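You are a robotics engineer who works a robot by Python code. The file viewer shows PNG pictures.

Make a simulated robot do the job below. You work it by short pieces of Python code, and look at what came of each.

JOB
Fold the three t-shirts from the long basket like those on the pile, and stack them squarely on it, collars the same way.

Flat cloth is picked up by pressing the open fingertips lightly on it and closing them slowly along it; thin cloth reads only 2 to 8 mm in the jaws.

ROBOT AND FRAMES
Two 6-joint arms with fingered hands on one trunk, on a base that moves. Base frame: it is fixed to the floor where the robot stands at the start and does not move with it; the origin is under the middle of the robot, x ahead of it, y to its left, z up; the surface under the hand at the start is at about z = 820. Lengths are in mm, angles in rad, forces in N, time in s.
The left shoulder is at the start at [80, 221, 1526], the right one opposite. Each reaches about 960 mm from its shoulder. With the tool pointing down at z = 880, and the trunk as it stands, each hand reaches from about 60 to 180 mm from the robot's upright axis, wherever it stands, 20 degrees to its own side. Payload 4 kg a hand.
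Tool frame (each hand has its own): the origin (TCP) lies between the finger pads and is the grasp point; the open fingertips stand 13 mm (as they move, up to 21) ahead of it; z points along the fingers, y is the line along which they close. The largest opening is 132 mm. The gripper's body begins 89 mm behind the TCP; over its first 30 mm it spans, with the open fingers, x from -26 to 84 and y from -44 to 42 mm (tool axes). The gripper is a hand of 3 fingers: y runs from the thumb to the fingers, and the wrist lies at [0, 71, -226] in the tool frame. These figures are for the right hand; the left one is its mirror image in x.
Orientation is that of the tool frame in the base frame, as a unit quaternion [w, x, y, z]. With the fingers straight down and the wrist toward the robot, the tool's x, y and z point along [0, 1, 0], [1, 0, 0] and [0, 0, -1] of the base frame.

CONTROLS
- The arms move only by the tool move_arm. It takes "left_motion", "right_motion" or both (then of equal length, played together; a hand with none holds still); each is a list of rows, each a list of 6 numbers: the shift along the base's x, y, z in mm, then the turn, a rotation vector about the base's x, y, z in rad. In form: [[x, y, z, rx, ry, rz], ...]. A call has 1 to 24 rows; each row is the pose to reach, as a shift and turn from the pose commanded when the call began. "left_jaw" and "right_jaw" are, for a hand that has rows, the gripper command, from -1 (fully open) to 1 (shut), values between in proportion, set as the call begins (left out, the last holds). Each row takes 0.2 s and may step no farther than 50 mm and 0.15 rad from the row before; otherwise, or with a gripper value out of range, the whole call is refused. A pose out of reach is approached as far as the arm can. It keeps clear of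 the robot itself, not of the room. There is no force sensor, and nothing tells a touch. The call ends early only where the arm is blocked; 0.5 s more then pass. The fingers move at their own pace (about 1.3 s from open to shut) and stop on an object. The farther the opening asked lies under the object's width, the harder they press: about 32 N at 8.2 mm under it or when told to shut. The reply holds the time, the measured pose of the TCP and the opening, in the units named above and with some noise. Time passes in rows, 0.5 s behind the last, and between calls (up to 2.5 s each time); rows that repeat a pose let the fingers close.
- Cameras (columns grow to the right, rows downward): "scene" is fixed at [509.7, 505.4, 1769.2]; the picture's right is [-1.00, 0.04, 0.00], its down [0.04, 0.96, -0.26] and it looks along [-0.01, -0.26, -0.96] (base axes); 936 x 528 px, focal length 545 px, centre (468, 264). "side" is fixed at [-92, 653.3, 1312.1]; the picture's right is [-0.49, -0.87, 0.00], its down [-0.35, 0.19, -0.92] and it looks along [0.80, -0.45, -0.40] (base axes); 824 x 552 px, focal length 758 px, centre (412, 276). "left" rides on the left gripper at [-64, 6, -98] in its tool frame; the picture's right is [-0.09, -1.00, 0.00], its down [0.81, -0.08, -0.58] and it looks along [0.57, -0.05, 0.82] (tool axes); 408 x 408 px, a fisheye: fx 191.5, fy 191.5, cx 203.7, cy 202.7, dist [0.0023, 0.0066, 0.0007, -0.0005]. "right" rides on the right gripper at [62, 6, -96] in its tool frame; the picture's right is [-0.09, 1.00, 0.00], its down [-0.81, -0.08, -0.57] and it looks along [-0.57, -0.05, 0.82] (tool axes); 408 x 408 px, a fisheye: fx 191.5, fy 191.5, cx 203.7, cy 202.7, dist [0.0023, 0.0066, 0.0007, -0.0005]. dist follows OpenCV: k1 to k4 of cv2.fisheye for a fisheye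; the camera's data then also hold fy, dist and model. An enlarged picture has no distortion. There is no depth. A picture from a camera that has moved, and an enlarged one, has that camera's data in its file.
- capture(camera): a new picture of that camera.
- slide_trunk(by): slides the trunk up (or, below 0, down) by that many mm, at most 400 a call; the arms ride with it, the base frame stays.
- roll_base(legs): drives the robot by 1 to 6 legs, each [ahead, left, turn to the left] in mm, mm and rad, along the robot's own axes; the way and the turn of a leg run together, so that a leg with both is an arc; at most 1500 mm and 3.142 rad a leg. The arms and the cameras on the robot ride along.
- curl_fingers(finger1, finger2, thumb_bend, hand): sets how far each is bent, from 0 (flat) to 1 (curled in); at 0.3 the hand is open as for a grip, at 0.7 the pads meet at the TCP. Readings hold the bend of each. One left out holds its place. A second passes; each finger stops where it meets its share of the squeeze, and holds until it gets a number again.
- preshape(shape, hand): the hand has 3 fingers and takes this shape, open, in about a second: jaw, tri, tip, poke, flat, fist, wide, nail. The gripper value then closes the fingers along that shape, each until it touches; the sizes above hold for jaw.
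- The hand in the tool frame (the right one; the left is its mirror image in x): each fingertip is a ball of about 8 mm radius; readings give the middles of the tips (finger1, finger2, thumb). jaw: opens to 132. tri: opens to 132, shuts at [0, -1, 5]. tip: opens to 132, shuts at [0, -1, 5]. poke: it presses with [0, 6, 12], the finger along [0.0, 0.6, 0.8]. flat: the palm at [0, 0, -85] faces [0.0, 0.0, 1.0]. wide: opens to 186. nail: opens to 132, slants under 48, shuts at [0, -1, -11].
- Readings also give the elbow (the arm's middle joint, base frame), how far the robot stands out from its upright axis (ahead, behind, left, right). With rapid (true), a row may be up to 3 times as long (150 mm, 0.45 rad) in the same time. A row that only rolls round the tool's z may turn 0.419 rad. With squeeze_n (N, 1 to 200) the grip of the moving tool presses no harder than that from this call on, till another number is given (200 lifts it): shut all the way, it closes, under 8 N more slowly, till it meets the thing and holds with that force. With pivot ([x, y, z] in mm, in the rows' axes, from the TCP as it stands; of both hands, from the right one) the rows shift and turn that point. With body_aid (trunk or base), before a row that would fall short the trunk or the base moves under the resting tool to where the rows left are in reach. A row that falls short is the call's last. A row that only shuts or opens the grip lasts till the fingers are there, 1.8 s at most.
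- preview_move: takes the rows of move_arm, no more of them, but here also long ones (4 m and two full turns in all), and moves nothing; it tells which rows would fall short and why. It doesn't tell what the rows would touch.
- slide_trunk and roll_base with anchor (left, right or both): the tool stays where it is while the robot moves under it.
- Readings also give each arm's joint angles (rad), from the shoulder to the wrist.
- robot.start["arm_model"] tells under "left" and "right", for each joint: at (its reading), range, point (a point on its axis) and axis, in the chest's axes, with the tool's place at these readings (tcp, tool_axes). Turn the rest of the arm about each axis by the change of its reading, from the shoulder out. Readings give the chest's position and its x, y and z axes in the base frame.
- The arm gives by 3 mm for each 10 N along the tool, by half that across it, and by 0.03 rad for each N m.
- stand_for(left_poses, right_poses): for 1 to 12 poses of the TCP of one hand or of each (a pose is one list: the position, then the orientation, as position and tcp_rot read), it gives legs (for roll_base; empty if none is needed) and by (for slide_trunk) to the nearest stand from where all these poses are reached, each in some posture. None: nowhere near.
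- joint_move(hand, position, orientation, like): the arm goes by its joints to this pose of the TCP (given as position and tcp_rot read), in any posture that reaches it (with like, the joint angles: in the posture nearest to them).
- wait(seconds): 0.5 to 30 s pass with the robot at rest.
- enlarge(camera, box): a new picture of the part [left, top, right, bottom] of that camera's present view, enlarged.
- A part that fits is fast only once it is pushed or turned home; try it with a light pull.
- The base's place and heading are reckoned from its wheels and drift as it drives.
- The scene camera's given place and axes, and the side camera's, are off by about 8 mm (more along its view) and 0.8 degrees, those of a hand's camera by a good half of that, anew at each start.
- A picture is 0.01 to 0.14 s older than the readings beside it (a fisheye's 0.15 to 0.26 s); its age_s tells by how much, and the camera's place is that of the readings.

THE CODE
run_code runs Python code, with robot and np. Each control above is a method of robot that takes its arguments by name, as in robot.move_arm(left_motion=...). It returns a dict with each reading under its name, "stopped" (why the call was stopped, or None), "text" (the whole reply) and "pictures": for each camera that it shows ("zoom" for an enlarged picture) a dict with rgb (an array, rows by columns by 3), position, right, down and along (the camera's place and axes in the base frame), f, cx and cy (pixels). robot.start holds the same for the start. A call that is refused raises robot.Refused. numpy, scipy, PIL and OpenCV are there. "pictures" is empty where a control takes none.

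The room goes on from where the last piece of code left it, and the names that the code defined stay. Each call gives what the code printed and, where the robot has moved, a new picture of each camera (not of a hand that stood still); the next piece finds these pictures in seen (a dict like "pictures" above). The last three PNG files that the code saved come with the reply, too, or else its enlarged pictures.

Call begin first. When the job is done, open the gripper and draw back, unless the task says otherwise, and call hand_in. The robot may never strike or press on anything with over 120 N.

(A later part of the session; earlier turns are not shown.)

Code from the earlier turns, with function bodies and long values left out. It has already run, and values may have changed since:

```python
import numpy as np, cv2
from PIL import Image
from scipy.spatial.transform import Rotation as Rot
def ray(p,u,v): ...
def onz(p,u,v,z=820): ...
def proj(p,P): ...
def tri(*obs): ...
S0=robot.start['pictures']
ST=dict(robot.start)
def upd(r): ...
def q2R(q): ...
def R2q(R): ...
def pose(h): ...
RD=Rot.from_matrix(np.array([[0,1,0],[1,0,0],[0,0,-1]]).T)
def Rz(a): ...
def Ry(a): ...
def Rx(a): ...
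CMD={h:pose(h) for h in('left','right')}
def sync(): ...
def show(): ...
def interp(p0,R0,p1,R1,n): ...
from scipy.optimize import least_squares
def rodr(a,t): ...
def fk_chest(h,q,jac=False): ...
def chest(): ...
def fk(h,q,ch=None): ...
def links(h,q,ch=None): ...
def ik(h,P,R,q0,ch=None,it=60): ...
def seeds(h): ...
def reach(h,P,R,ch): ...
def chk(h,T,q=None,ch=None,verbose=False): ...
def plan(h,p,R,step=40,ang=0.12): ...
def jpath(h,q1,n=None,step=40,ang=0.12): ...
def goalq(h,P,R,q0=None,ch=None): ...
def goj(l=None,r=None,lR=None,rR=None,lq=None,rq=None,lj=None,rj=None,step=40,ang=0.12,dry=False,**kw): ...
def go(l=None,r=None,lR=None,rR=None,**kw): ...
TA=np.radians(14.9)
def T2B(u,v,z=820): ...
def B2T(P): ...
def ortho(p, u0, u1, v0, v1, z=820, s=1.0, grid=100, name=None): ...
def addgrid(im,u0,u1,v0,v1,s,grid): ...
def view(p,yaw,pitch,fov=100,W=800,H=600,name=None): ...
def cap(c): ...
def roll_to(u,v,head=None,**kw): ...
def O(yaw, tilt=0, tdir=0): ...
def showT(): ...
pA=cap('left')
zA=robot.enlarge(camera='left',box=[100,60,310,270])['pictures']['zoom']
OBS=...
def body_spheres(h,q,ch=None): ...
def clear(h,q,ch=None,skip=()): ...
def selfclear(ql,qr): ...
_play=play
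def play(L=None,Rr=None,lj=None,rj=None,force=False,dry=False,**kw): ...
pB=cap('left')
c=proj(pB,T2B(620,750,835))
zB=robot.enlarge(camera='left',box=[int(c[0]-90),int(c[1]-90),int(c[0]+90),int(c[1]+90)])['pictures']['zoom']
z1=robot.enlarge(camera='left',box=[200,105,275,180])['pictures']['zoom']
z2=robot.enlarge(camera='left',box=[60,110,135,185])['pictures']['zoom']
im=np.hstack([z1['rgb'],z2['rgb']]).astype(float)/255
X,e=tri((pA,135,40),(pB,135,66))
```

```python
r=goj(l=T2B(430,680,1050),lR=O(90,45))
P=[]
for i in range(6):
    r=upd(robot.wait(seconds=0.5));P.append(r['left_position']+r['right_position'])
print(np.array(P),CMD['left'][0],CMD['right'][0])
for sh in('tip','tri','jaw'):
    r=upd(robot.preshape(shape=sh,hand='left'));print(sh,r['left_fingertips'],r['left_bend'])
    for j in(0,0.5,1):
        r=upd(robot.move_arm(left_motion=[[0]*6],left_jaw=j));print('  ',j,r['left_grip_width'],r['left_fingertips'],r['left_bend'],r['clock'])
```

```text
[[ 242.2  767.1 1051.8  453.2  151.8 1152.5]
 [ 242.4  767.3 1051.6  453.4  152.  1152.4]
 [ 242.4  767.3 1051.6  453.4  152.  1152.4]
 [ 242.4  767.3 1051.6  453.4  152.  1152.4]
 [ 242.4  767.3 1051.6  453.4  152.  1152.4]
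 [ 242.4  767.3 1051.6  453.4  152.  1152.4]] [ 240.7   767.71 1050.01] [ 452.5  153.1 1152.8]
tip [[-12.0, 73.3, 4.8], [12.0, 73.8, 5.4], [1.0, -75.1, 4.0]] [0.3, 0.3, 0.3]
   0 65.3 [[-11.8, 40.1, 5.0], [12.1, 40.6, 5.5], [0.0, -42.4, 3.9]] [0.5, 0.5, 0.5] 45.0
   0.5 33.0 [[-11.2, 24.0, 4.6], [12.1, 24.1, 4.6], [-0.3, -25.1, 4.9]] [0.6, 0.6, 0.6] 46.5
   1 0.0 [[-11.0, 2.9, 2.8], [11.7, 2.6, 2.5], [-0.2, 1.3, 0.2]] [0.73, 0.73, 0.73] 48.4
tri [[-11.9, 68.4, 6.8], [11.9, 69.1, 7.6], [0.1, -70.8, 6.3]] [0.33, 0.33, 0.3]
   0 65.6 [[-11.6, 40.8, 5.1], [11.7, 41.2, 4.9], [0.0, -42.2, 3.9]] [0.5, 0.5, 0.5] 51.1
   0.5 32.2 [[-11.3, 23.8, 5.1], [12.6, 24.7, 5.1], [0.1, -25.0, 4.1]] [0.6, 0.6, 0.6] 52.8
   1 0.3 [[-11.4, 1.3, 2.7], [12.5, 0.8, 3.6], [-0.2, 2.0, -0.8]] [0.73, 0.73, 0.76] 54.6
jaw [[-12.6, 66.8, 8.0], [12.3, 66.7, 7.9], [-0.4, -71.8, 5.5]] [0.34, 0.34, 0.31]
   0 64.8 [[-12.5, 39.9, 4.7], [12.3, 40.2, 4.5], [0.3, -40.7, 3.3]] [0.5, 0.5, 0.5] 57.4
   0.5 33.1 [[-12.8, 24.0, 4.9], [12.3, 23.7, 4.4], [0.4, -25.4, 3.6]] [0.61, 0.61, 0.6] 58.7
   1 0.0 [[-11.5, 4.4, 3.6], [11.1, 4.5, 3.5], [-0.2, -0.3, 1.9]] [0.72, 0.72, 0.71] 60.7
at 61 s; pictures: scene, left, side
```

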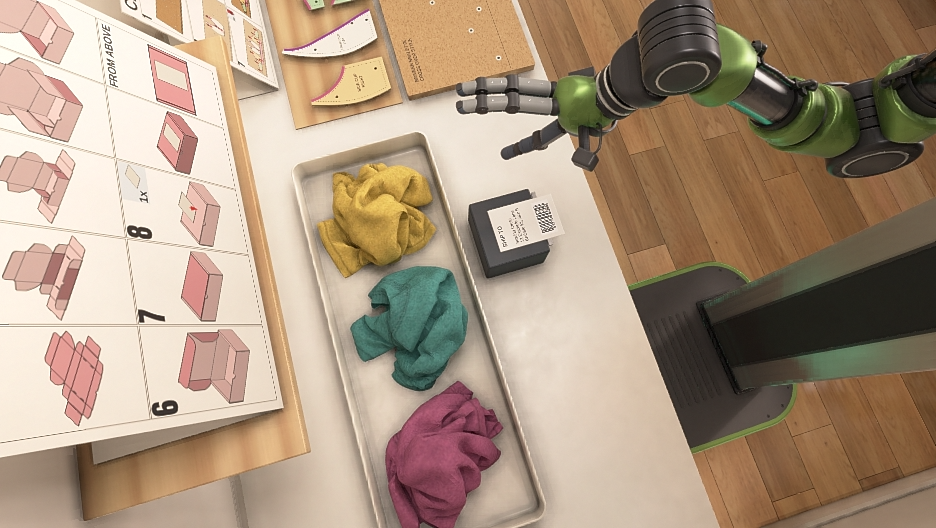

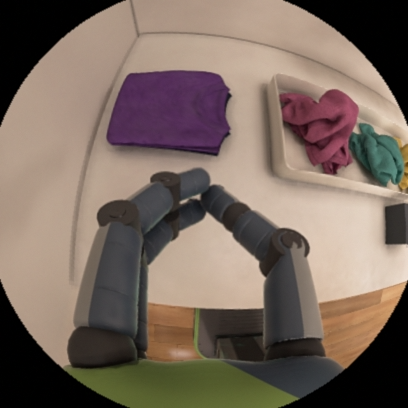

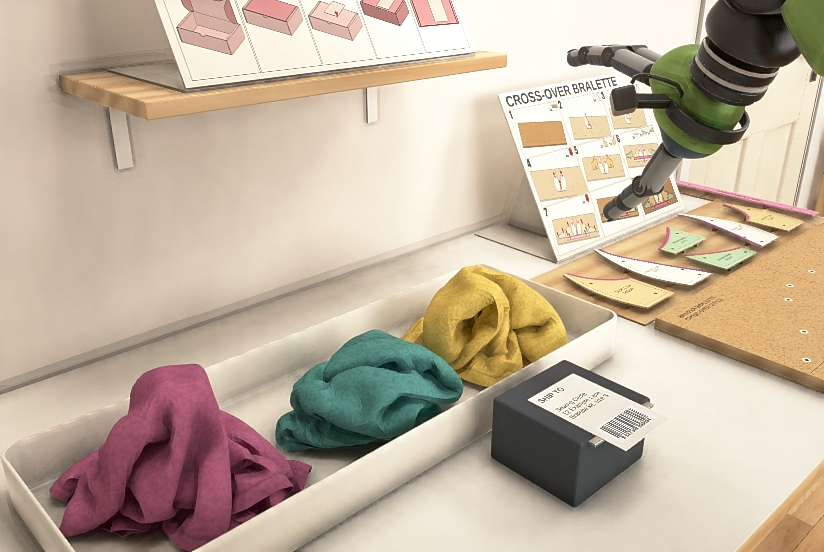

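```python
def tips(h):
    p,R=pose(h);return np.array([B2T(p+R.apply(t)) for t in ST[h+'_fingertips']])
def mv(h,P=None,R=None,j=None,**kw):
    P=None if P is None else T2B(*P)
    if P is None and R is None: P=CMD[h][0]
    return go(l=P,lR=R,lj=j,**kw) if h=='left' else go(r=P,rR=R,rj=j,**kw)
def mvj(h,P,R=None,j=None,q=None,**kw):
    return goj(l=T2B(*P),lR=R,lj=j,lq=q,**kw) if h=='left' else goj(r=T2B(*P),rR=R,rj=j,rq=q,**kw)
def cT(h): return B2T(CMD[h][0])
def jaw(h,j,**kw):
    return upd(robot.move_arm(**{h+'_motion':[[0]*6],h+'_jaw':j},**kw))
def touch(h,z0,z1,dz=2):
    u,v,_=cT(h);out=[]
    for z in np.arange(z0,z1,-dz):
        mv(h,[u,v,z]);m=B2T(pose(h)[0]);out.append((z,round(m[2],1),round(tips(h)[:,2].min()-8,1)))
        if len(out)>1 and (out[-1][1]-out[-1][0])-(out[0][1]-out[0][0])>2.2: break
    print(out)
mvj('left',[420,560,880],O(90,0));touch('left',840,820);mv('left',[420,560,900])
mvj('right',[420,230,1000],O(-90,20),j=1)
mvj('right',[420,260,880],O(-90,0));touch('right',840,820);mv('right',[420,260,900])
showT()
```

```text
[(np.int64(840), np.float64(839.6), np.float64(829.6)), (np.int64(838), np.float64(838.7), np.float64(828.7)), (np.int64(836), np.float64(835.5), np.float64(825.5)), (np.int64(834), np.float64(834.4), np.float64(824.4)), (np.int64(832), np.float64(832.3), np.float64(822.3)), (np.int64(830), np.float64(830.6), np.float64(820.6)), (np.int64(828), np.float64(830.3), np.float64(820.3))]
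[(np.int64(840), np.float64(838.7), np.float64(828.6)), (np.int64(838), np.float64(837.2), np.float64(827.1)), (np.int64(836), np.float64(835.8), np.float64(825.7)), (np.int64(834), np.float64(833.8), np.float64(823.7)), (np.int64(832), np.float64(832.5), np.float64(822.4)), (np.int64(830), np.float64(831.2), np.float64(821.1))]
left T [420.4, 560.7, 900.6] w 0.0 j [0.04, 0.05, 0.0, 1.56, 0.7, -1.62, 1.56]
right T [418.5, 258.8, 898.3] w 0.0 j [-0.04, 0.04, 0.0, 1.55, 0.7, -1.56, 1.62]
baseT [-62.4 394.3] 0.267 chestz 1525.3 t 80.1
at 80 s; pictures: scene, right, left, side
```

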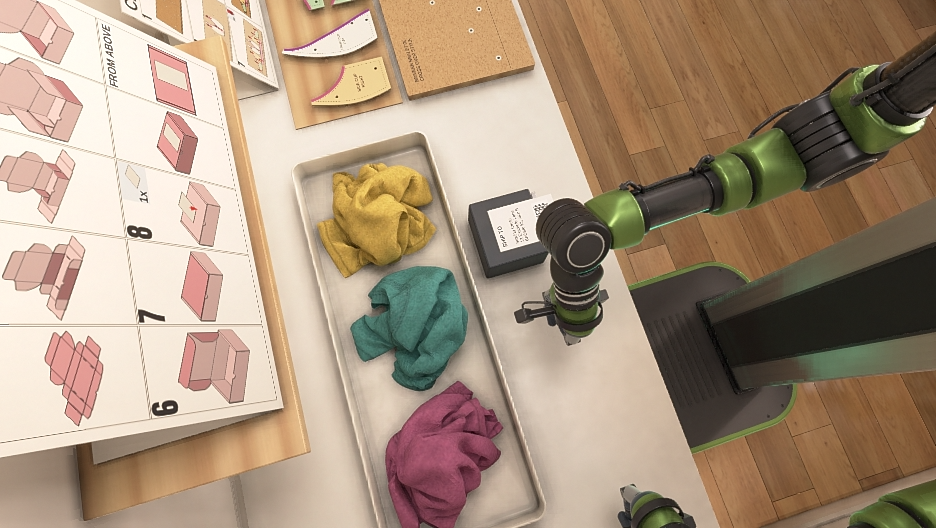

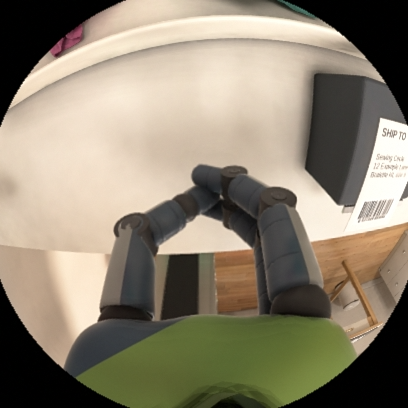

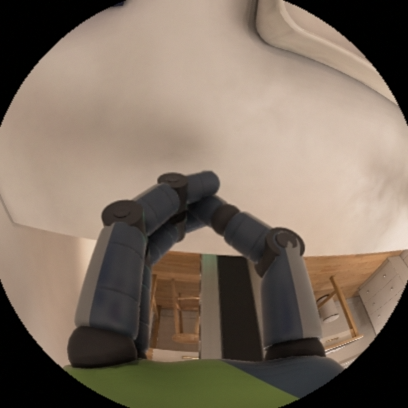

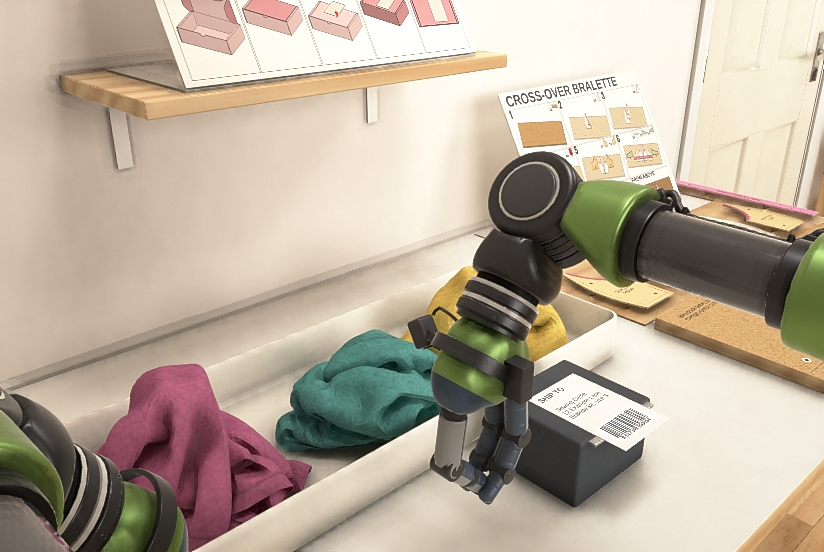

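```python
import pickle
pickle.dump(S0,open('S0.pkl','wb'))
pr=seen['right'];pl=seen['left']
for u_,v_ in((130,53),(200,36),(280,38)): print(B2T(onz(pr,u_,v_,820)))
print(B2T(onz(pl,262,44,820)),B2T(onz(pl,330,70,820)))
mvj('right',[490,240,850],O(-90,25))
out=[]
for u_ in range(516,552,3):
    mv('right',[u_,240,850]);t=tips('right');out.append((u_,round(float(B2T(pose('right')[0])[0]),1),round(float(t[:,0].max()+8),1)))
    if out[-1][0]-out[-1][1]>4+out[0][0]-out[0][1]: break
print(out)
p=cap('scene')
Image.fromarray(np.hstack([S0['scene']['rgb'][100:528,280:600],p['rgb'][100:528,280:600],np.clip(np.abs(p['rgb'].astype(int)-S0['scene']['rgb'])[100:528,280:600]*3,0,255).astype(np.uint8)])).save('a.png')
```

```text
[522.1  310.17 820.  ]
[525.83 249.79 820.  ]
[524.38 181.88 820.  ]
[530.32 520.12 820.  ] [526.99 447.15 820.  ]
clearance (14, 'fing', 'basket', 'right', 0) self (242, 'palm', 'palm', 0) margin 0.91
clearance (11, 'fing', 'basket', 'right', 0) self (243, 'palm', 'palm', 0) margin 0.91
clearance (9, 'fing', 'basket', 'right', 0) self (244, 'palm', 'palm', 0) margin 0.92
clearance (6, 'fing', 'basket', 'right', 0) self (244, 'palm', 'palm', 0) margin 0.92
clearance (3, 'fing', 'basket', 'right', 0) self (245, 'palm', 'palm', 0) margin 0.92
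[(516, 515.4, 534.8), (519, 516.6, 535.9), (522, 519.6, 538.9), (525, 524.0, 543.3), (528, 526.7, 546.1), (531, 530.3, 549.6), (534, 533.0, 552.4), (537, 536.6, 555.9), (540, 540.2, 559.5), (543, 541.9, 561.2), (546, 544.6, 563.9), (549, 548.4, 567.7)]
at 90 s; pictures: scene, right, side, a.png
```

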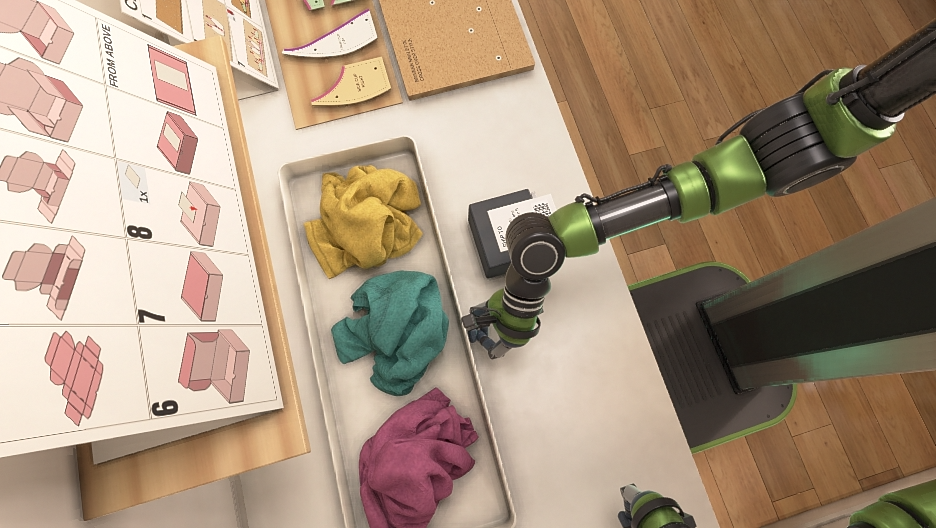

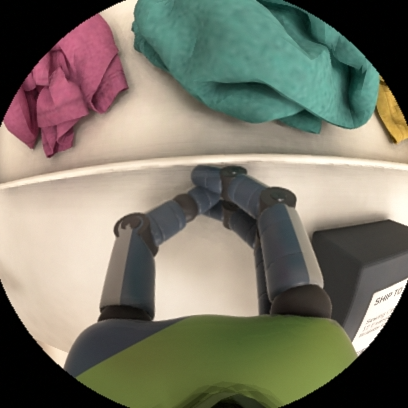

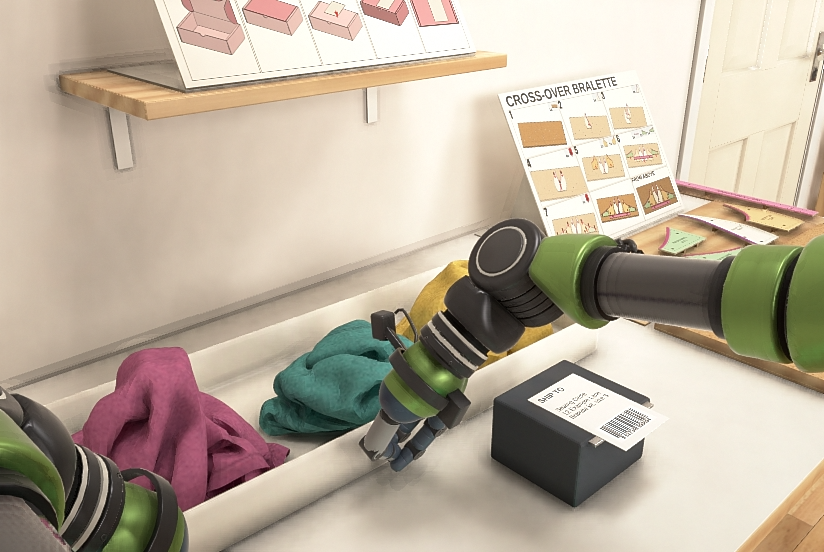

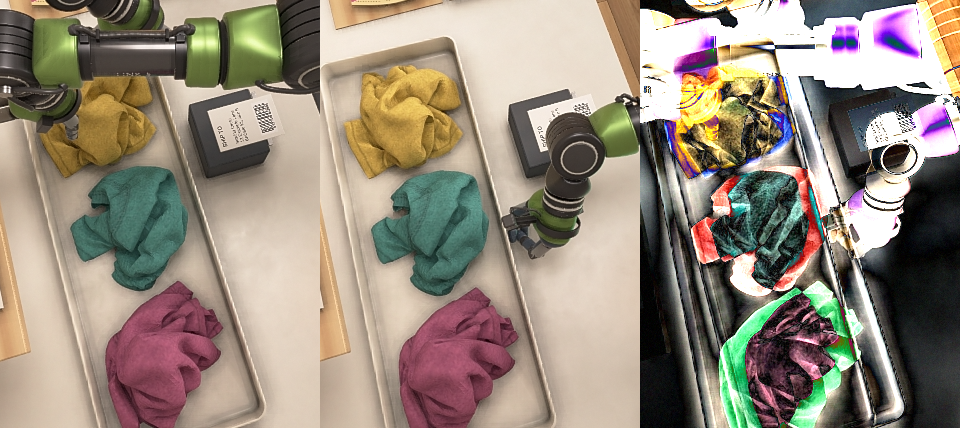

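```python
mv('right',[480,240,900])
def reachq(h,P,R,ch,seedl=None):
    best=None
    for q0 in (seedl or [[0,0.3,0,1.4,0.6,-1.5,1.5],[0,0.3,0,1.4,-0.6,-1.5,-1.5],[0,0.5,0,1.0,0,-1.5,0]]):
        q,e,m=ik(h,P,R,q0,ch,it=30)
        if e<3e-3 and q[5]<0 and (best is None or m>best[1]): best=(q,m)
    return best
for cz in(1526,1426):
  ch=(np.array([4,0,float(cz)]),np.eye(3))
  print('chest',cz,' x=',list(range(200,900,75)))
  for yaw,tilt in((90,0),(90,25),(0,0),(0,25),(160,0),(-150,0),(-135,0)):
    for z in(832,1050):
      s=''
      for x in range(200,900,75):
        b=reachq('left',[x,180,z],Ry(-tilt)*Rz(yaw)*RD,ch); s+=' --  ' if b is None else '%.2f '%b[1]
      print('%4d %2d %4d'%(yaw,tilt,z),s)
```

```text
chest 1526  x= [200, 275, 350, 425, 500, 575, 650, 725, 800, 875]
  90  0  832 0.52 0.51 0.50 0.50 0.54 0.63  --   --   --   --  
  90  0 1050 0.01 0.02 0.01 0.02 0.05 0.12 0.21 0.38  --   --  
  90 25  832 0.36 0.50 0.68 0.85 0.86 0.89 0.82  --   --   --  
  90 25 1050  --  0.04 0.15 0.29 0.39 0.42 0.47 0.56 0.70  --  
   0  0  832  --   --   --   --  0.04  --   --   --   --   --  
   0  0 1050  --   --   --   --   --   --   --   --   --   --  
   0 25  832 0.45 0.42 0.34 0.31 0.32 0.39 0.52  --   --   --  
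   0 25 1050  --   --   --   --   --   --   --  0.01  --   --  
 160  0  832 0.01 0.26 0.29 0.30 0.31 0.34 0.41  --   --   --  
 160  0 1050  --  0.01 0.12 0.13 0.14 0.15 0.17 0.21 0.28  --  
-150  0  832 0.46 0.60 0.77 0.88 0.82 0.82 0.70  --   --   --  
-150  0 1050  --  0.05 0.18 0.34 0.50 0.49 0.50 0.54 0.53  --  
-135  0  832 0.50 0.64 0.81 0.87 0.91 0.99 0.57  --   --   --  
-135  0 1050  --  0.08 0.21 0.35 0.39 0.45 0.54 0.68  --   --  
chest 1426  x= [200, 275, 350, 425, 500, 575, 650, 725, 800, 875]
  90  0  832 0.32 0.30 0.28 0.28 0.31 0.37 0.49  --   --   --  
  90  0 1050  --   --   --   --   --   --  0.03 0.18  --   --  
  90 25  832 0.23 0.40 0.49 0.61 0.65 0.67 0.72 0.82  --   --  
  90 25 1050  --   --   --  0.08 0.16 0.21 0.27 0.37 0.50  --  
   0  0  832  --   --   --   --   --   --   --   --   --   --  
   0  0 1050  --   --   --   --   --   --   --   --   --   --  
   0 25  832 0.29 0.15 0.06 0.02 0.03 0.08 0.18 0.45  --   --  
   0 25 1050  --   --   --   --   --   --   --   --  0.05  --  
 160  0  832  --  0.17 0.20 0.20 0.21 0.23 0.26 0.32  --   --  
 160  0 1050  --   --   --  0.06 0.08 0.09 0.12 0.15 0.20  --  
-150  0  832 0.32 0.39 0.49 0.64 0.65 0.64 0.66 0.71  --   --  
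-150  0 1050  --   --   --  0.16 0.24 0.32 0.40 0.44 0.52  --  
-135  0  832 0.34 0.41 0.52 0.64 0.67 0.73 0.83 0.57  --   --  
-135  0 1050  --   --  0.01 0.08 0.14 0.22 0.33 0.47 0.69  --
at 91 s; pictures: scene, right, side
```

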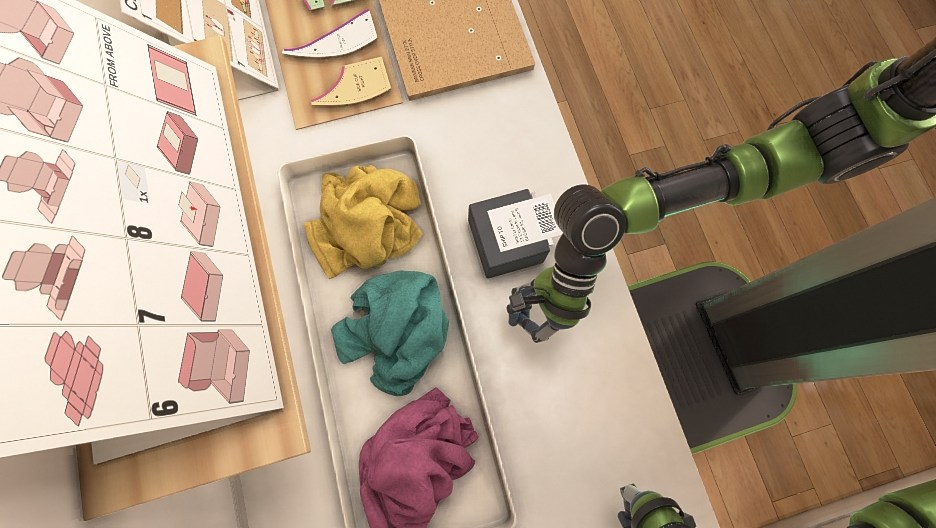

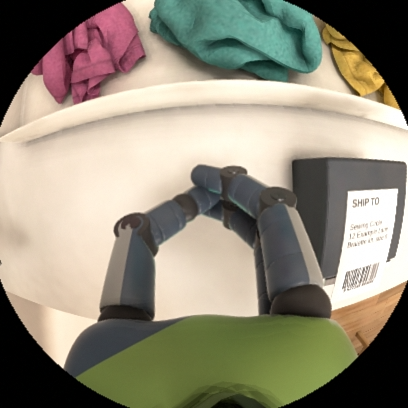

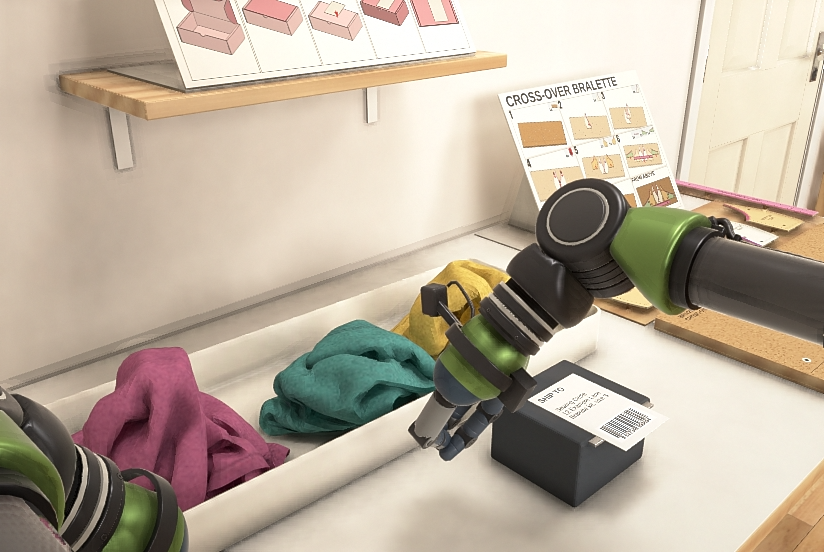

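```python
goj(l=T2B(420,600,1050),lR=O(90,40),r=T2B(420,200,1050),rR=O(-90,40),lj=-1,rj=-1)
roll_to(40,280);showT()
CAL=[]
def grab(h):
    r=upd(robot.capture(camera=h));p=r['pictures'][h]
    CAL.append((h,p,pose(h)))
    return p
print(robot.capture(camera='left').keys())
for P,R in(([560,120,1030],O(-90,35)),([600,-60,1030],O(-90,35)),([520,-50,1000],O(-130,25)),([560,250,1020],O(-60,35)),([600,200,1050],O(-110,50)),([480,60,980],O(-90,25))):
    mvj('right',P,R);upd(robot.wait(seconds=0.5));grab('right')
mvj('right',[450,-200,1050],O(-90,40))
for P,R in(([560,420,1030],O(90,35)),([600,250,1030],O(90,35)),([520,330,1000],O(130,25)),([560,150,1020],O(60,35)),([600,300,1050],O(110,50)),([480,150,980],O(90,25))):
    mvj('left',P,R);upd(robot.wait(seconds=0.5));grab('left')
mvj('left',[400,680,1050],O(90,40))
CS=[cap('scene')]+[robot.enlarge(camera='scene',box=b)['pictures']['zoom'] for b in([270,110,620,307],[290,250,640,447],[300,330,650,527],[270,0,620,197])]
Image.fromarray(np.vstack([np.hstack([c[1]['rgb'] for c in CAL[i:i+4]]) for i in(0,4,8)])).resize((1224,918)).save('a.png')
```

```text
left T [523.4, 481.6, 1048.1] w 132.0 j [0.2, -0.3, 0.0, 2.17, 0.83, -1.41, 1.17]
right T [522.0, 82.5, 1051.4] w 130.9 j [0.17, -0.31, 0.0, 2.19, 0.81, -1.39, 1.2]
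baseT [ 42.6 278.4] 0.265 chestz 1526.9 t 95.1
dict_keys(['stopped', 'text', 'taken', 'pictures'])
Traceback (most recent call last):
  File "code22", line 12, in <module>
    mvj('right',[450,-200,1050],O(-90,40))
    ~~~^^^^^^^^^^^^^^^^^^^^^^^^^^^^^^^^^^^
  File "code19", line 9, in mvj
    return goj(l=T2B(*P),lR=R,lj=j,lq=q,**kw) if h=='left' else goj(r=T2B(*P),rR=R,rj=j,rq=q,**kw)
                                                                ~~~^^^^^^^^^^^^^^^^^^^^^^^^^^^^^^^
  File "code7", line 8, in goj
    if e>5e-3: raise Exception(f'{h} unreachable {e} {q}')
               ^^^^^^^^^^^^^^^^^^^^^^^^^^^^^^^^^^^^^^^^^^^
Exception: right unreachable 0.08613571583157432 [ 1.06  0.01  0.    1.89  1.02 -2.01  0.7 ]
at 110 s; pictures: scene, right, left, side
```

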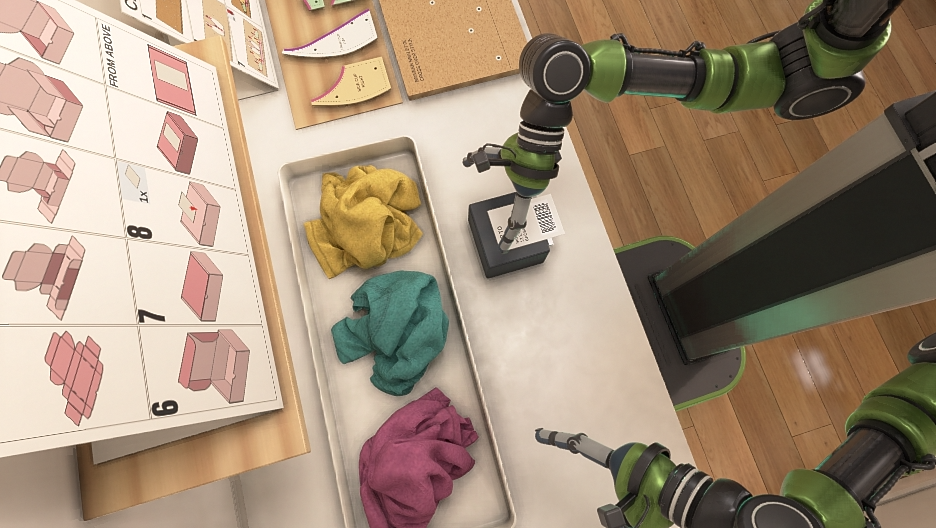

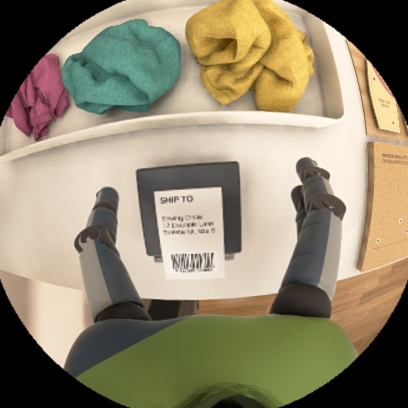

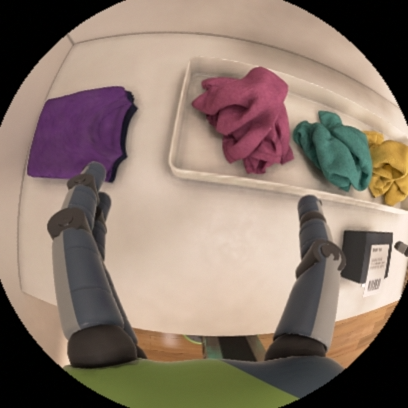

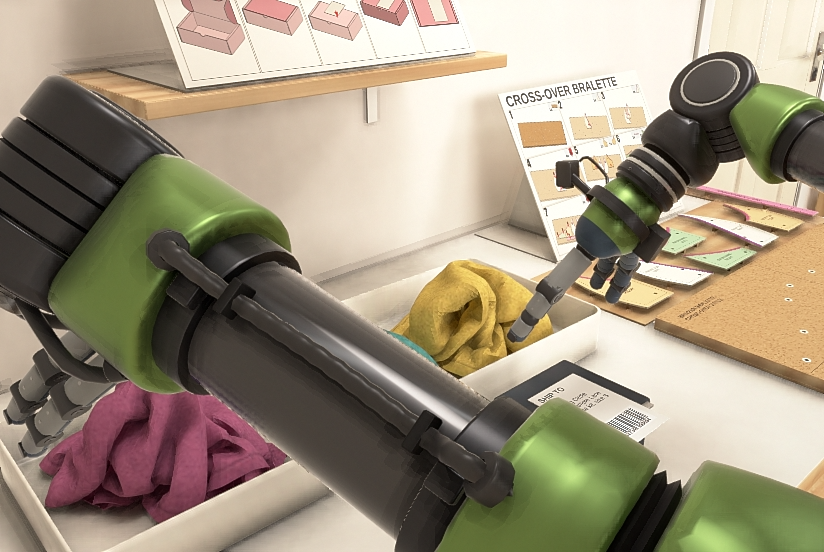

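```python
PARK={'right':[0.75,-0.15,0,2.05,0.6,-1.5,1.2],'left':[0.65,-0.15,0,2.05,0.6,-1.5,1.2]}
for h in PARK: print(h,B2T(fk(h,PARK[h])[0]),clear(h,PARK[h]))
def park(h='both',**kw):
    return goj(lq=PARK['left'] if h in('left','both') else None,rq=PARK['right'] if h in('right','both') else None,step=48,ang=0.14,**kw)
park('right')
for P,R in(([560,420,1030],O(90,35)),([600,250,1030],O(90,35)),([520,330,1000],O(130,25)),([560,150,1020],O(60,35)),([600,300,1050],O(110,50)),([480,150,980],O(90,25))):
    mvj('left',P,R);upd(robot.wait(seconds=0.5));grab('left')
park('left')
CS=[cap('scene')]+[robot.enlarge(camera='scene',box=b)['pictures']['zoom'] for b in([270,110,620,307],[290,250,640,447],[300,330,650,527],[270,0,620,197])]
CD=cap('side')
Image.fromarray(np.vstack([np.hstack([c[1]['rgb'] for c in CAL[i:i+4]]) for i in(0,4,8)])).resize((1224,918)).save('a.png')
```

```text
right [ 473.95 -201.22 1027.07] (186, 'fing', 'basket')
left [ 493.12  722.83 1028.  ] (146, 'wrist', 'lwall')
at 131 s; pictures: scene, right, left, side, a.png
```

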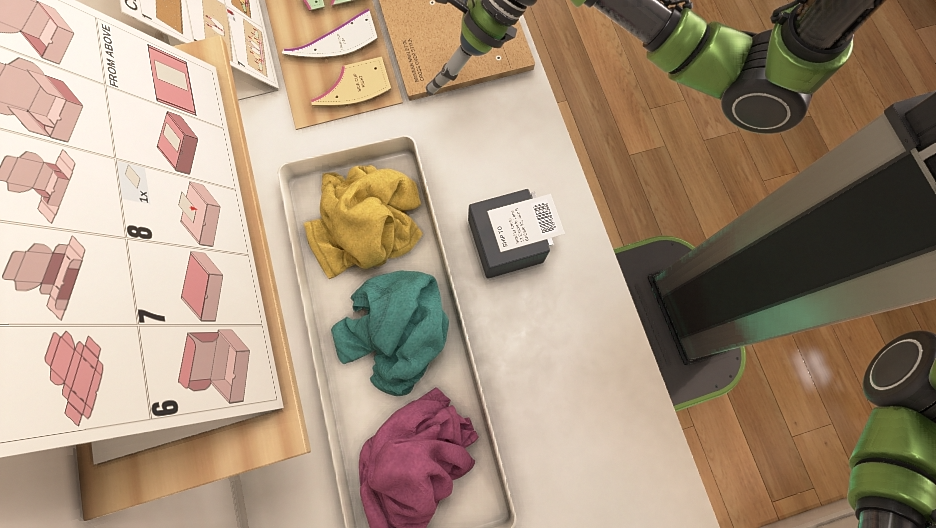

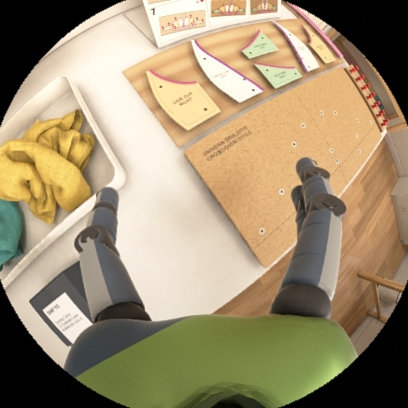

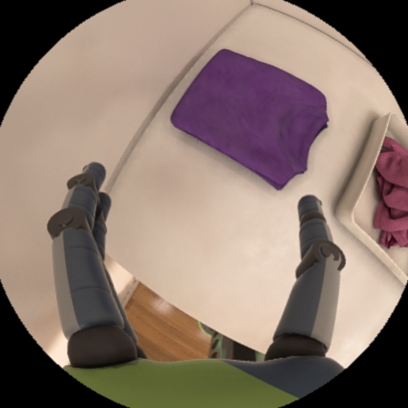

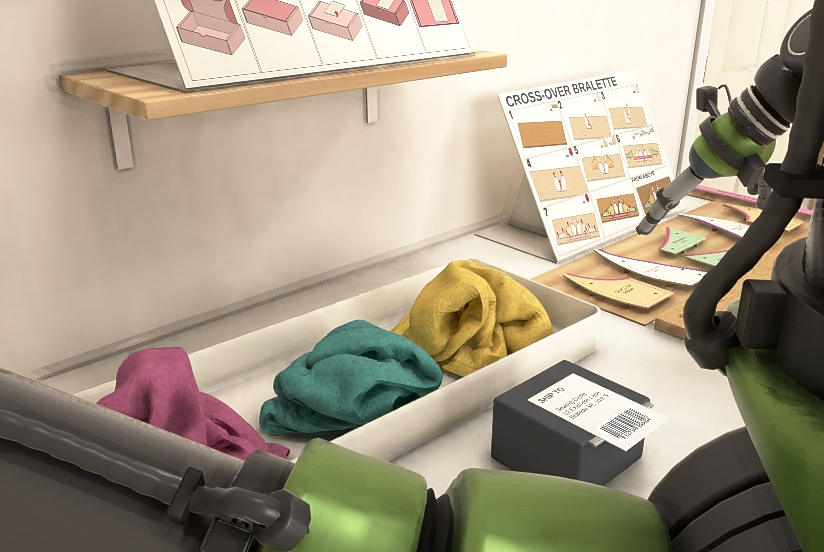

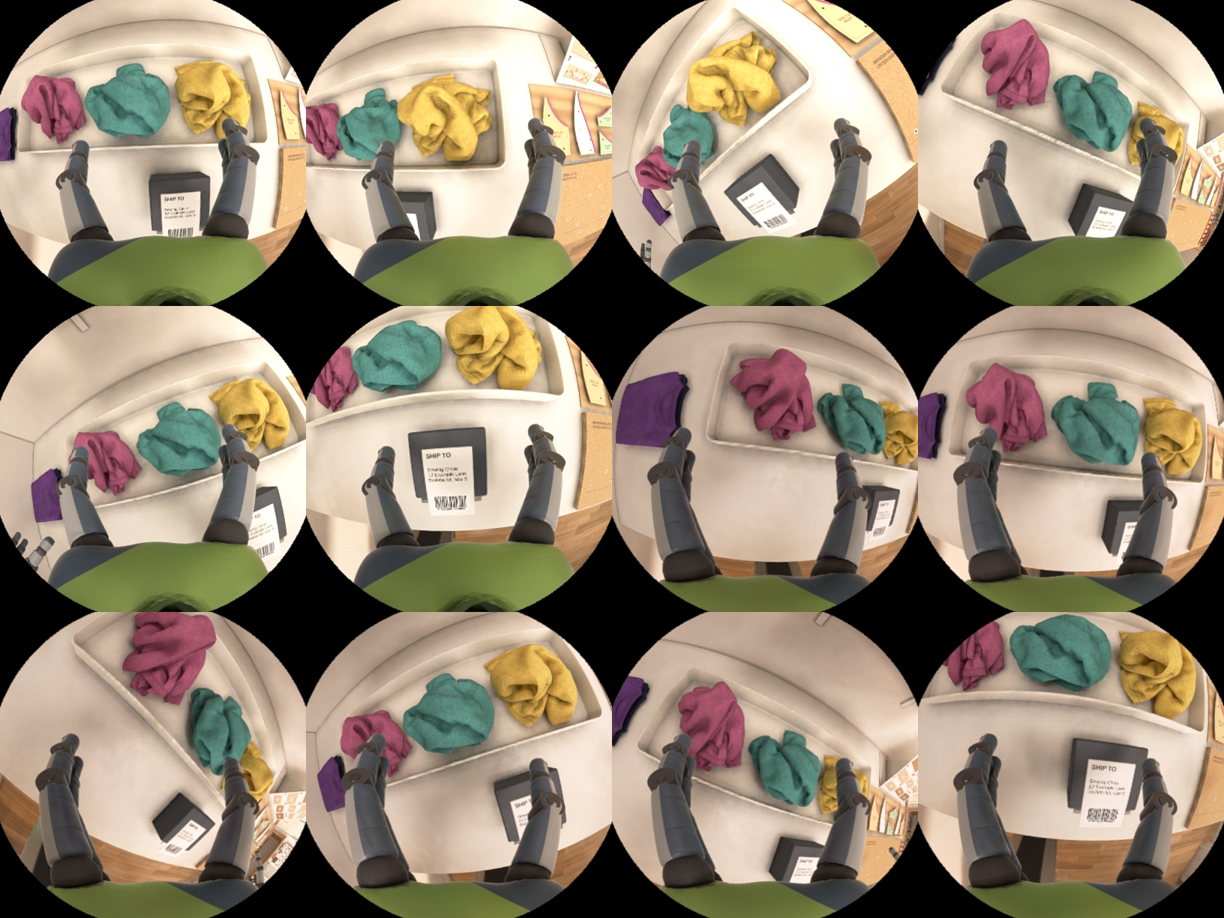

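```python
sift=cv2.SIFT_create(contrastThreshold=0.015)
def feats(p,z=870,box=(280,900,-450,880),s=1.0):
    im=ortho(p,*box,z=z,s=s,grid=0);g=cv2.cvtColor(im,cv2.COLOR_RGB2GRAY)
    mask=cv2.erode((g>3).astype(np.uint8),np.ones((11,11)))
    g=cv2.createCLAHE(2.0,(8,4)).apply(g)
    k,d=sift.detectAndCompute(g,mask)
    pts=np.array([T2B(box[1]-(x.pt[1]+.5)/s,box[3]-(x.pt[0]+.5)/s,z) for x in k])
    D=pts-np.array(p['position']);D/=np.linalg.norm(D,axis=1)[:,None]
    C=np.array([p['right'],p['down'],p['along']])
    return pts,D@C.T,d
views=[(h,p) for h,p,_ in CAL]+[('scene',p) for p in CS[1:]]
F=[feats(p) for _,p in views]
bf=cv2.BFMatcher();M=[]
def camA(p): return np.array([p['right'],p['down'],p['along']]).T
for i in range(len(views)):
  for j in range(i+1,len(views)):
    if views[i][0]=='scene': continue
    for a,b in bf.knnMatch(F[i][2],F[j][2],k=2):
        if a.distance<0.75*b.distance and np.linalg.norm(F[i][0][a.queryIdx]-F[j][0][a.trainIdx])<90:
            M.append((i,j,F[i][1][a.queryIdx],F[j][1][a.trainIdx]))
print(len(M),sum(views[m[1]][0]=='scene' for m in M))
I=np.array([m[0] for m in M]);J=np.array([m[1] for m in M]);DA=np.array([m[2] for m in M]);DB=np.array([m[3] for m in M])
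idx={'left':0,'right':1,'scene':2}
def cams(x):
    Os=[];As=[]
    for h,p in views:
        c=x[6*idx[h]:6*idx[h]+6];A=camA(p)
        Os.append(np.array(p['position'])+A@c[:3]);As.append(A@Rot.from_rotvec(c[3:]/1000).as_matrix())
    return np.array(Os),np.array(As)
def epi(x,full=False):
    Os,As=cams(x);a=np.einsum('nij,nj->ni',As[I],DA);b=np.einsum('nij,nj->ni',As[J],DB)
    n=np.cross(a,b);nn=np.linalg.norm(n,axis=1);d=((Os[J]-Os[I])*n).sum(1)/nn
    if full:
        t=(np.cross(Os[J]-Os[I],b)*n).sum(1)/nn**2;return d,Os[I]+a*t[:,None],nn
    return d
d,X,nn=epi(np.zeros(18),True);keep=(np.abs(d)<35)&(X[:,2]>780)&(X[:,2]<980)&(nn>0.1)
sig=np.array([5,5,5,9,9,9]*2+[15,15,20,15,15,15.])
x=np.zeros(18)
for sc_ in(8,3,1.2):
    x=least_squares(lambda x:np.r_[epi(x)[keep],x/sig*1.0],x,loss='cauchy',f_scale=sc_).x
d=epi(x);sm=np.array([views[j][0]=='scene' for j in J])
print(x.reshape(3,6),keep.sum(),np.median(np.abs(d[keep&~sm])),np.median(np.abs(d[keep&sm])),(keep&sm).sum(),np.median(np.abs(epi(x*0)[keep&~sm])),np.median(np.abs(epi(x*0)[keep&sm])))
d,X,nn=epi(x,True);T=np.array([B2T(a) for a in X[keep&(np.abs(d)<1.5)]]);low=T[(T[:,1]<-240)&(T[:,0]>570)&(T[:,0]<790)];print(np.percentile(low[:,2],[10,50,90]),len(low))
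```

```text
5062 909
[[ -2.88  -2.62   1.15 -14.01   6.95  -6.29]
 [ -0.18   4.6  -14.34  -2.55   5.01  -1.02]
 [  7.92  -0.48   8.75  11.57  14.24   1.01]] 4082 0.752933647232503 0.5352417193232761 724 3.200995342677493 13.582702633761054
[824.58 836.25 843.12] 101
at 131 s; pictures: none, as the robot has not moved
```

```python
CORR={'left':x[0:6].copy(),'right':x[6:12].copy(),'scene':x[12:18].copy()}
def fix(p,c):
    if p.get('fixed') or c not in CORR: return p
    k=CORR[c];A=camA(p);p=dict(p);p['position']=np.array(p['position'])+A@k[:3];A=A@Rot.from_rotvec(k[3:]/1000).as_matrix()
    p['right'],p['down'],p['along']=A.T;p['fixed']=True;return p
def cap(c): return fix(robot.capture(camera=c)['pictures'][c],c)
def zoom(c,box): return fix(robot.enlarge(camera=c,box=[int(b) for b in box])['pictures']['zoom'],c)
ims=[]
for h in('left','right'):
    p0=robot.capture(camera=h)['pictures'][h];p=fix(p0,h);im=cv2.resize(p['rgb'],None,fx=3,fy=3,interpolation=cv2.INTER_CUBIC)
    for t in tips(h):
        for pp,col in((p,(0,255,0)),(p0,(255,0,0))):
            c=proj(pp,T2B(*t));rr=8/np.linalg.norm(T2B(*t)-pp['position'])*191.5*3
            cv2.circle(im,tuple(int(a) for a in (c+.5)*3),int(rr),col,1)
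    ims.append(im[420:720])
Image.fromarray(np.vstack(ims)).save('a.png')
p=cap('scene');ortho(p,250,1050,-350,650,z=820,s=1,name='b.png')
```

```text
at 131 s; pictures: a.png, b.png
```

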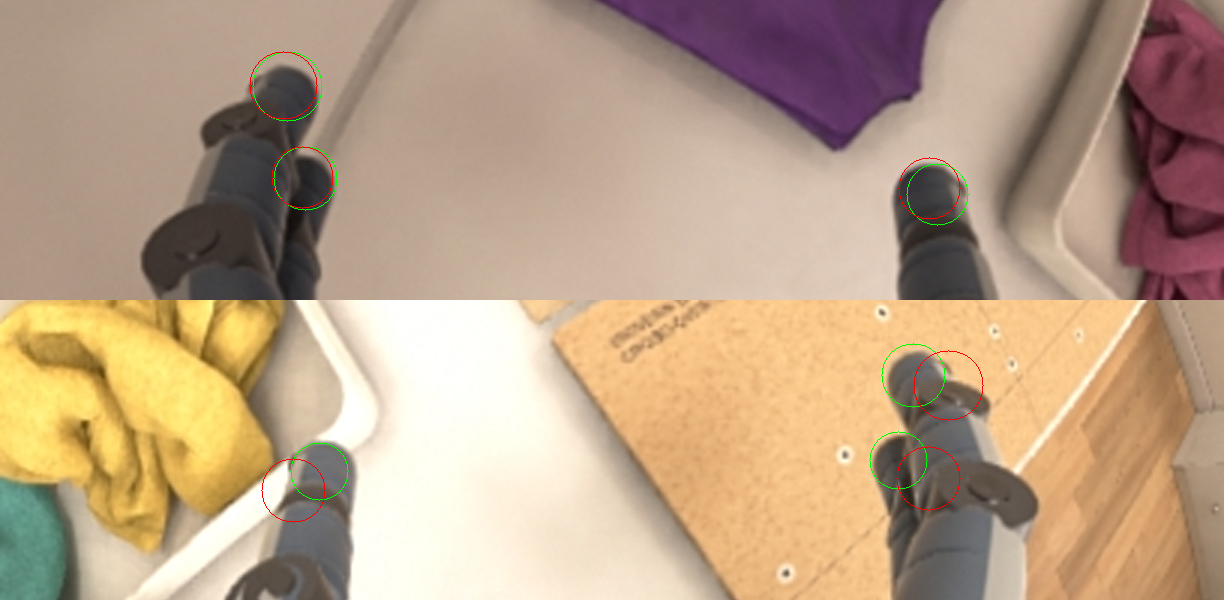

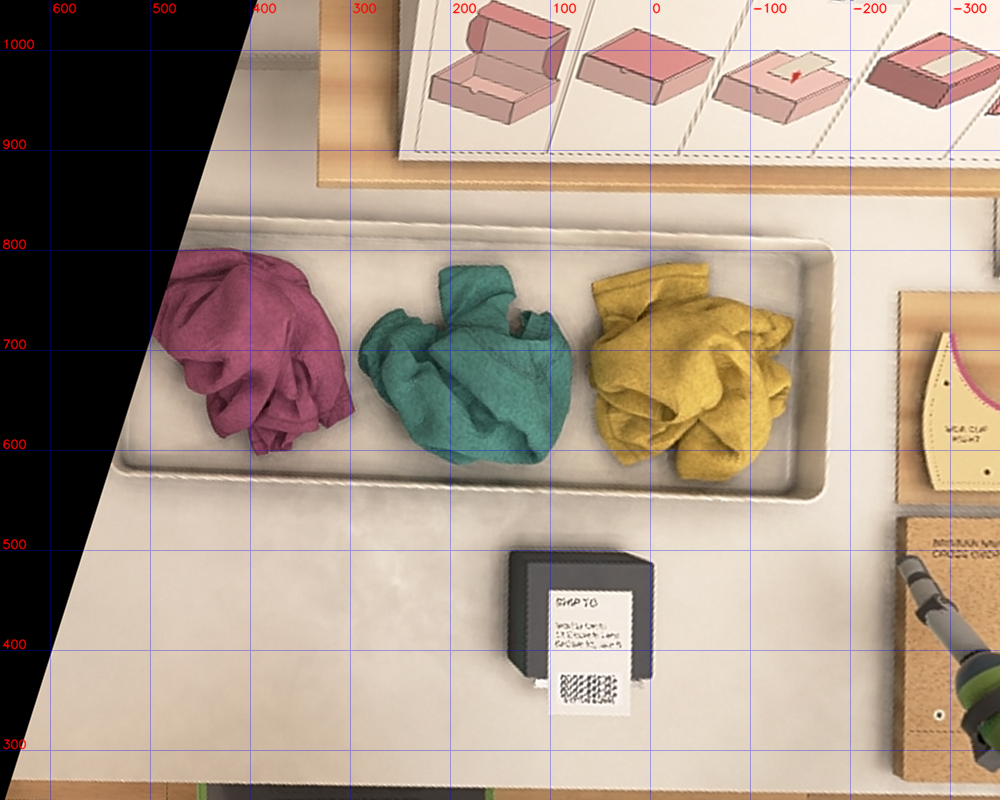

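```python
OBS['table']=([265,-900,760],[990,920,819]);OBS['bwall']=([985,-2000,0],[1300,1200,2500]);OBS['shelf']=([765,-530,1140],[990,345,1560])
OBS['printer']=([340,10,819],[500,142,882]);OBS['cork']=([268,-700,819],[765,-240,848]);OBS['basket']=([570,-160,819],[815,530,884])
s0=fix(S0['scene'],'scene');s1=cap('scene')
for n,(a,b) in dict(fr_left=((544,513),(514,520)),fr_right=((424,135),(410,138)),bk_right=((293,168),(280,170))).items():
    print(n,B2T(onz(s0,*a,882)),B2T(onz(s1,*b,882)))
goj(l=T2B(500,430,940),lR=O(90,38),r=T2B(520,-70,940),rR=O(-90,38),lj=0.9,rj=0.9)
go(l=T2B(535,430,850),r=T2B(525,-70,850))
del OBS['basket']
go(l=T2B(600,430,850),r=T2B(600,-70,850),step=12)
go(l=T2B(690,430,850),r=T2B(690,-70,850),step=15)
showT();print(tips('left'),tips('right'))
```

```text
fr_left [535.32 523.1  882.  ] [581.  518.7 882. ]
fr_right [ 531.76 -131.01  882.  ] [ 557.41 -132.56  882.  ]
bk_right [ 769.78 -136.    882.  ] [ 792.33 -138.89  882.  ]
left T [688.8, 431.3, 851.1] w 6.9 j [0.0, 0.2, 0.0, 1.07, 0.97, -0.9, 0.83]
right T [687.9, -69.1, 847.7] w 7.0 j [0.44, 0.35, 0.0, 0.85, 1.0, -1.19, 0.49]
baseT [ 42.5 278.6] 0.265 chestz 1525.7 t 138.2
[[701.67 443.23 854.34]
 [682.56 442.67 839.66]
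 [691.51 419.5  847.15]] [[700.69 -79.64 851.06]
 [681.04 -79.98 836.42]
 [690.28 -57.7  844.98]]
at 138 s; pictures: scene, right, left, side
```

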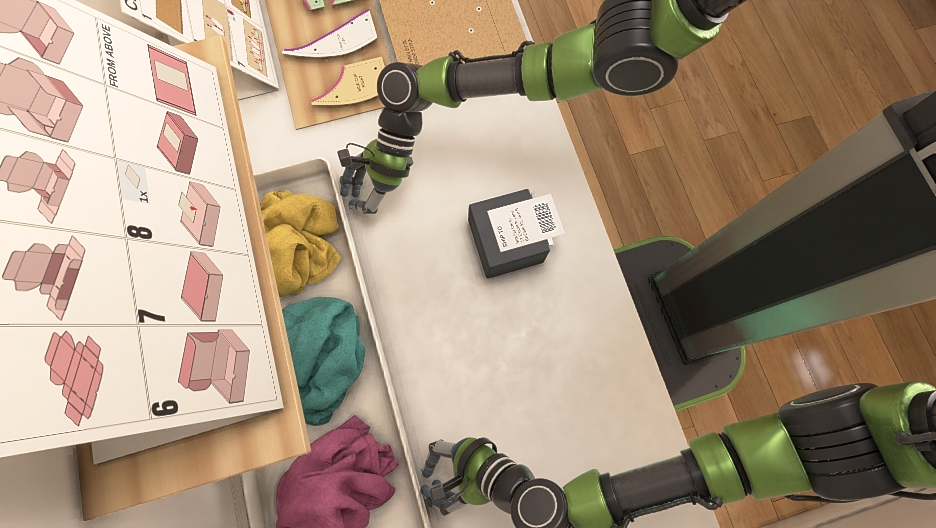

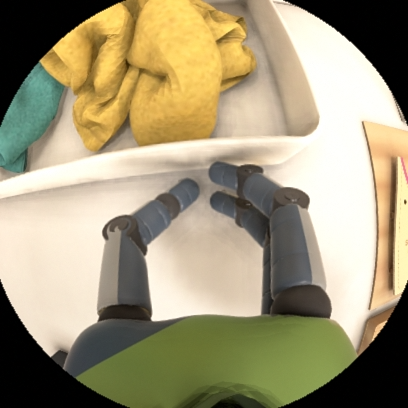

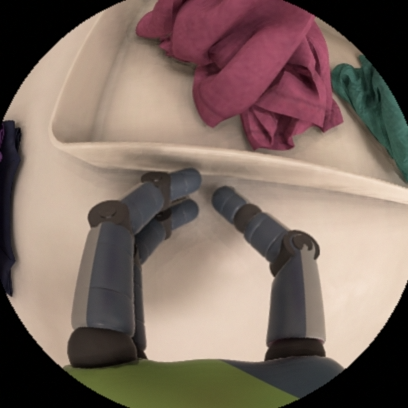

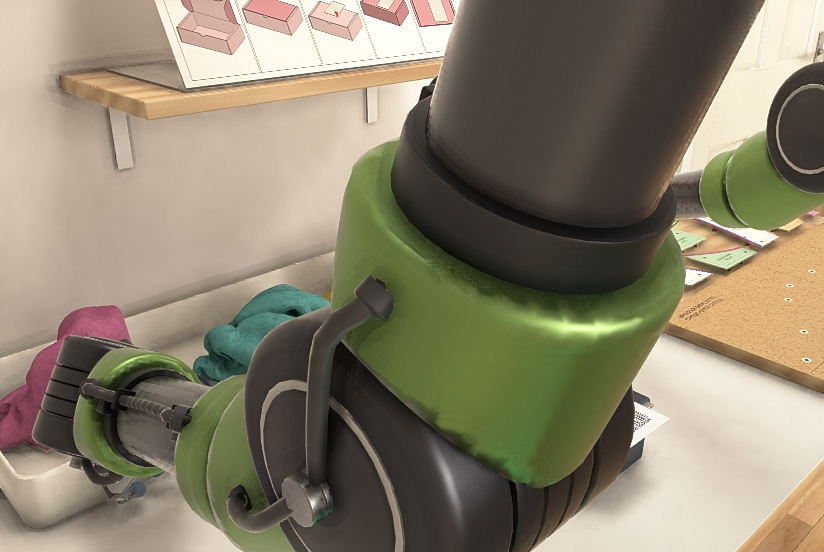

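```python
go(l=T2B(670,430,930),r=T2B(670,-70,930))
mvj('left',[700,560,1000],O(90,50));pa=cap('left')
mvj('left',[760,480,990],O(90,55));pb=cap('left')
a=ortho(pa,650,1050,300,750,z=882,s=1.5,grid=50);b=ortho(pb,650,1050,300,750,z=882,s=1.5,grid=50)
Image.fromarray(np.hstack([a,b])).save('a.png')
a=ortho(pa,650,1050,450,950,z=820,s=1.5,grid=50,name='b.png')
```

```text
at 142 s; pictures: scene, right, left, side, a.png, b.png
```

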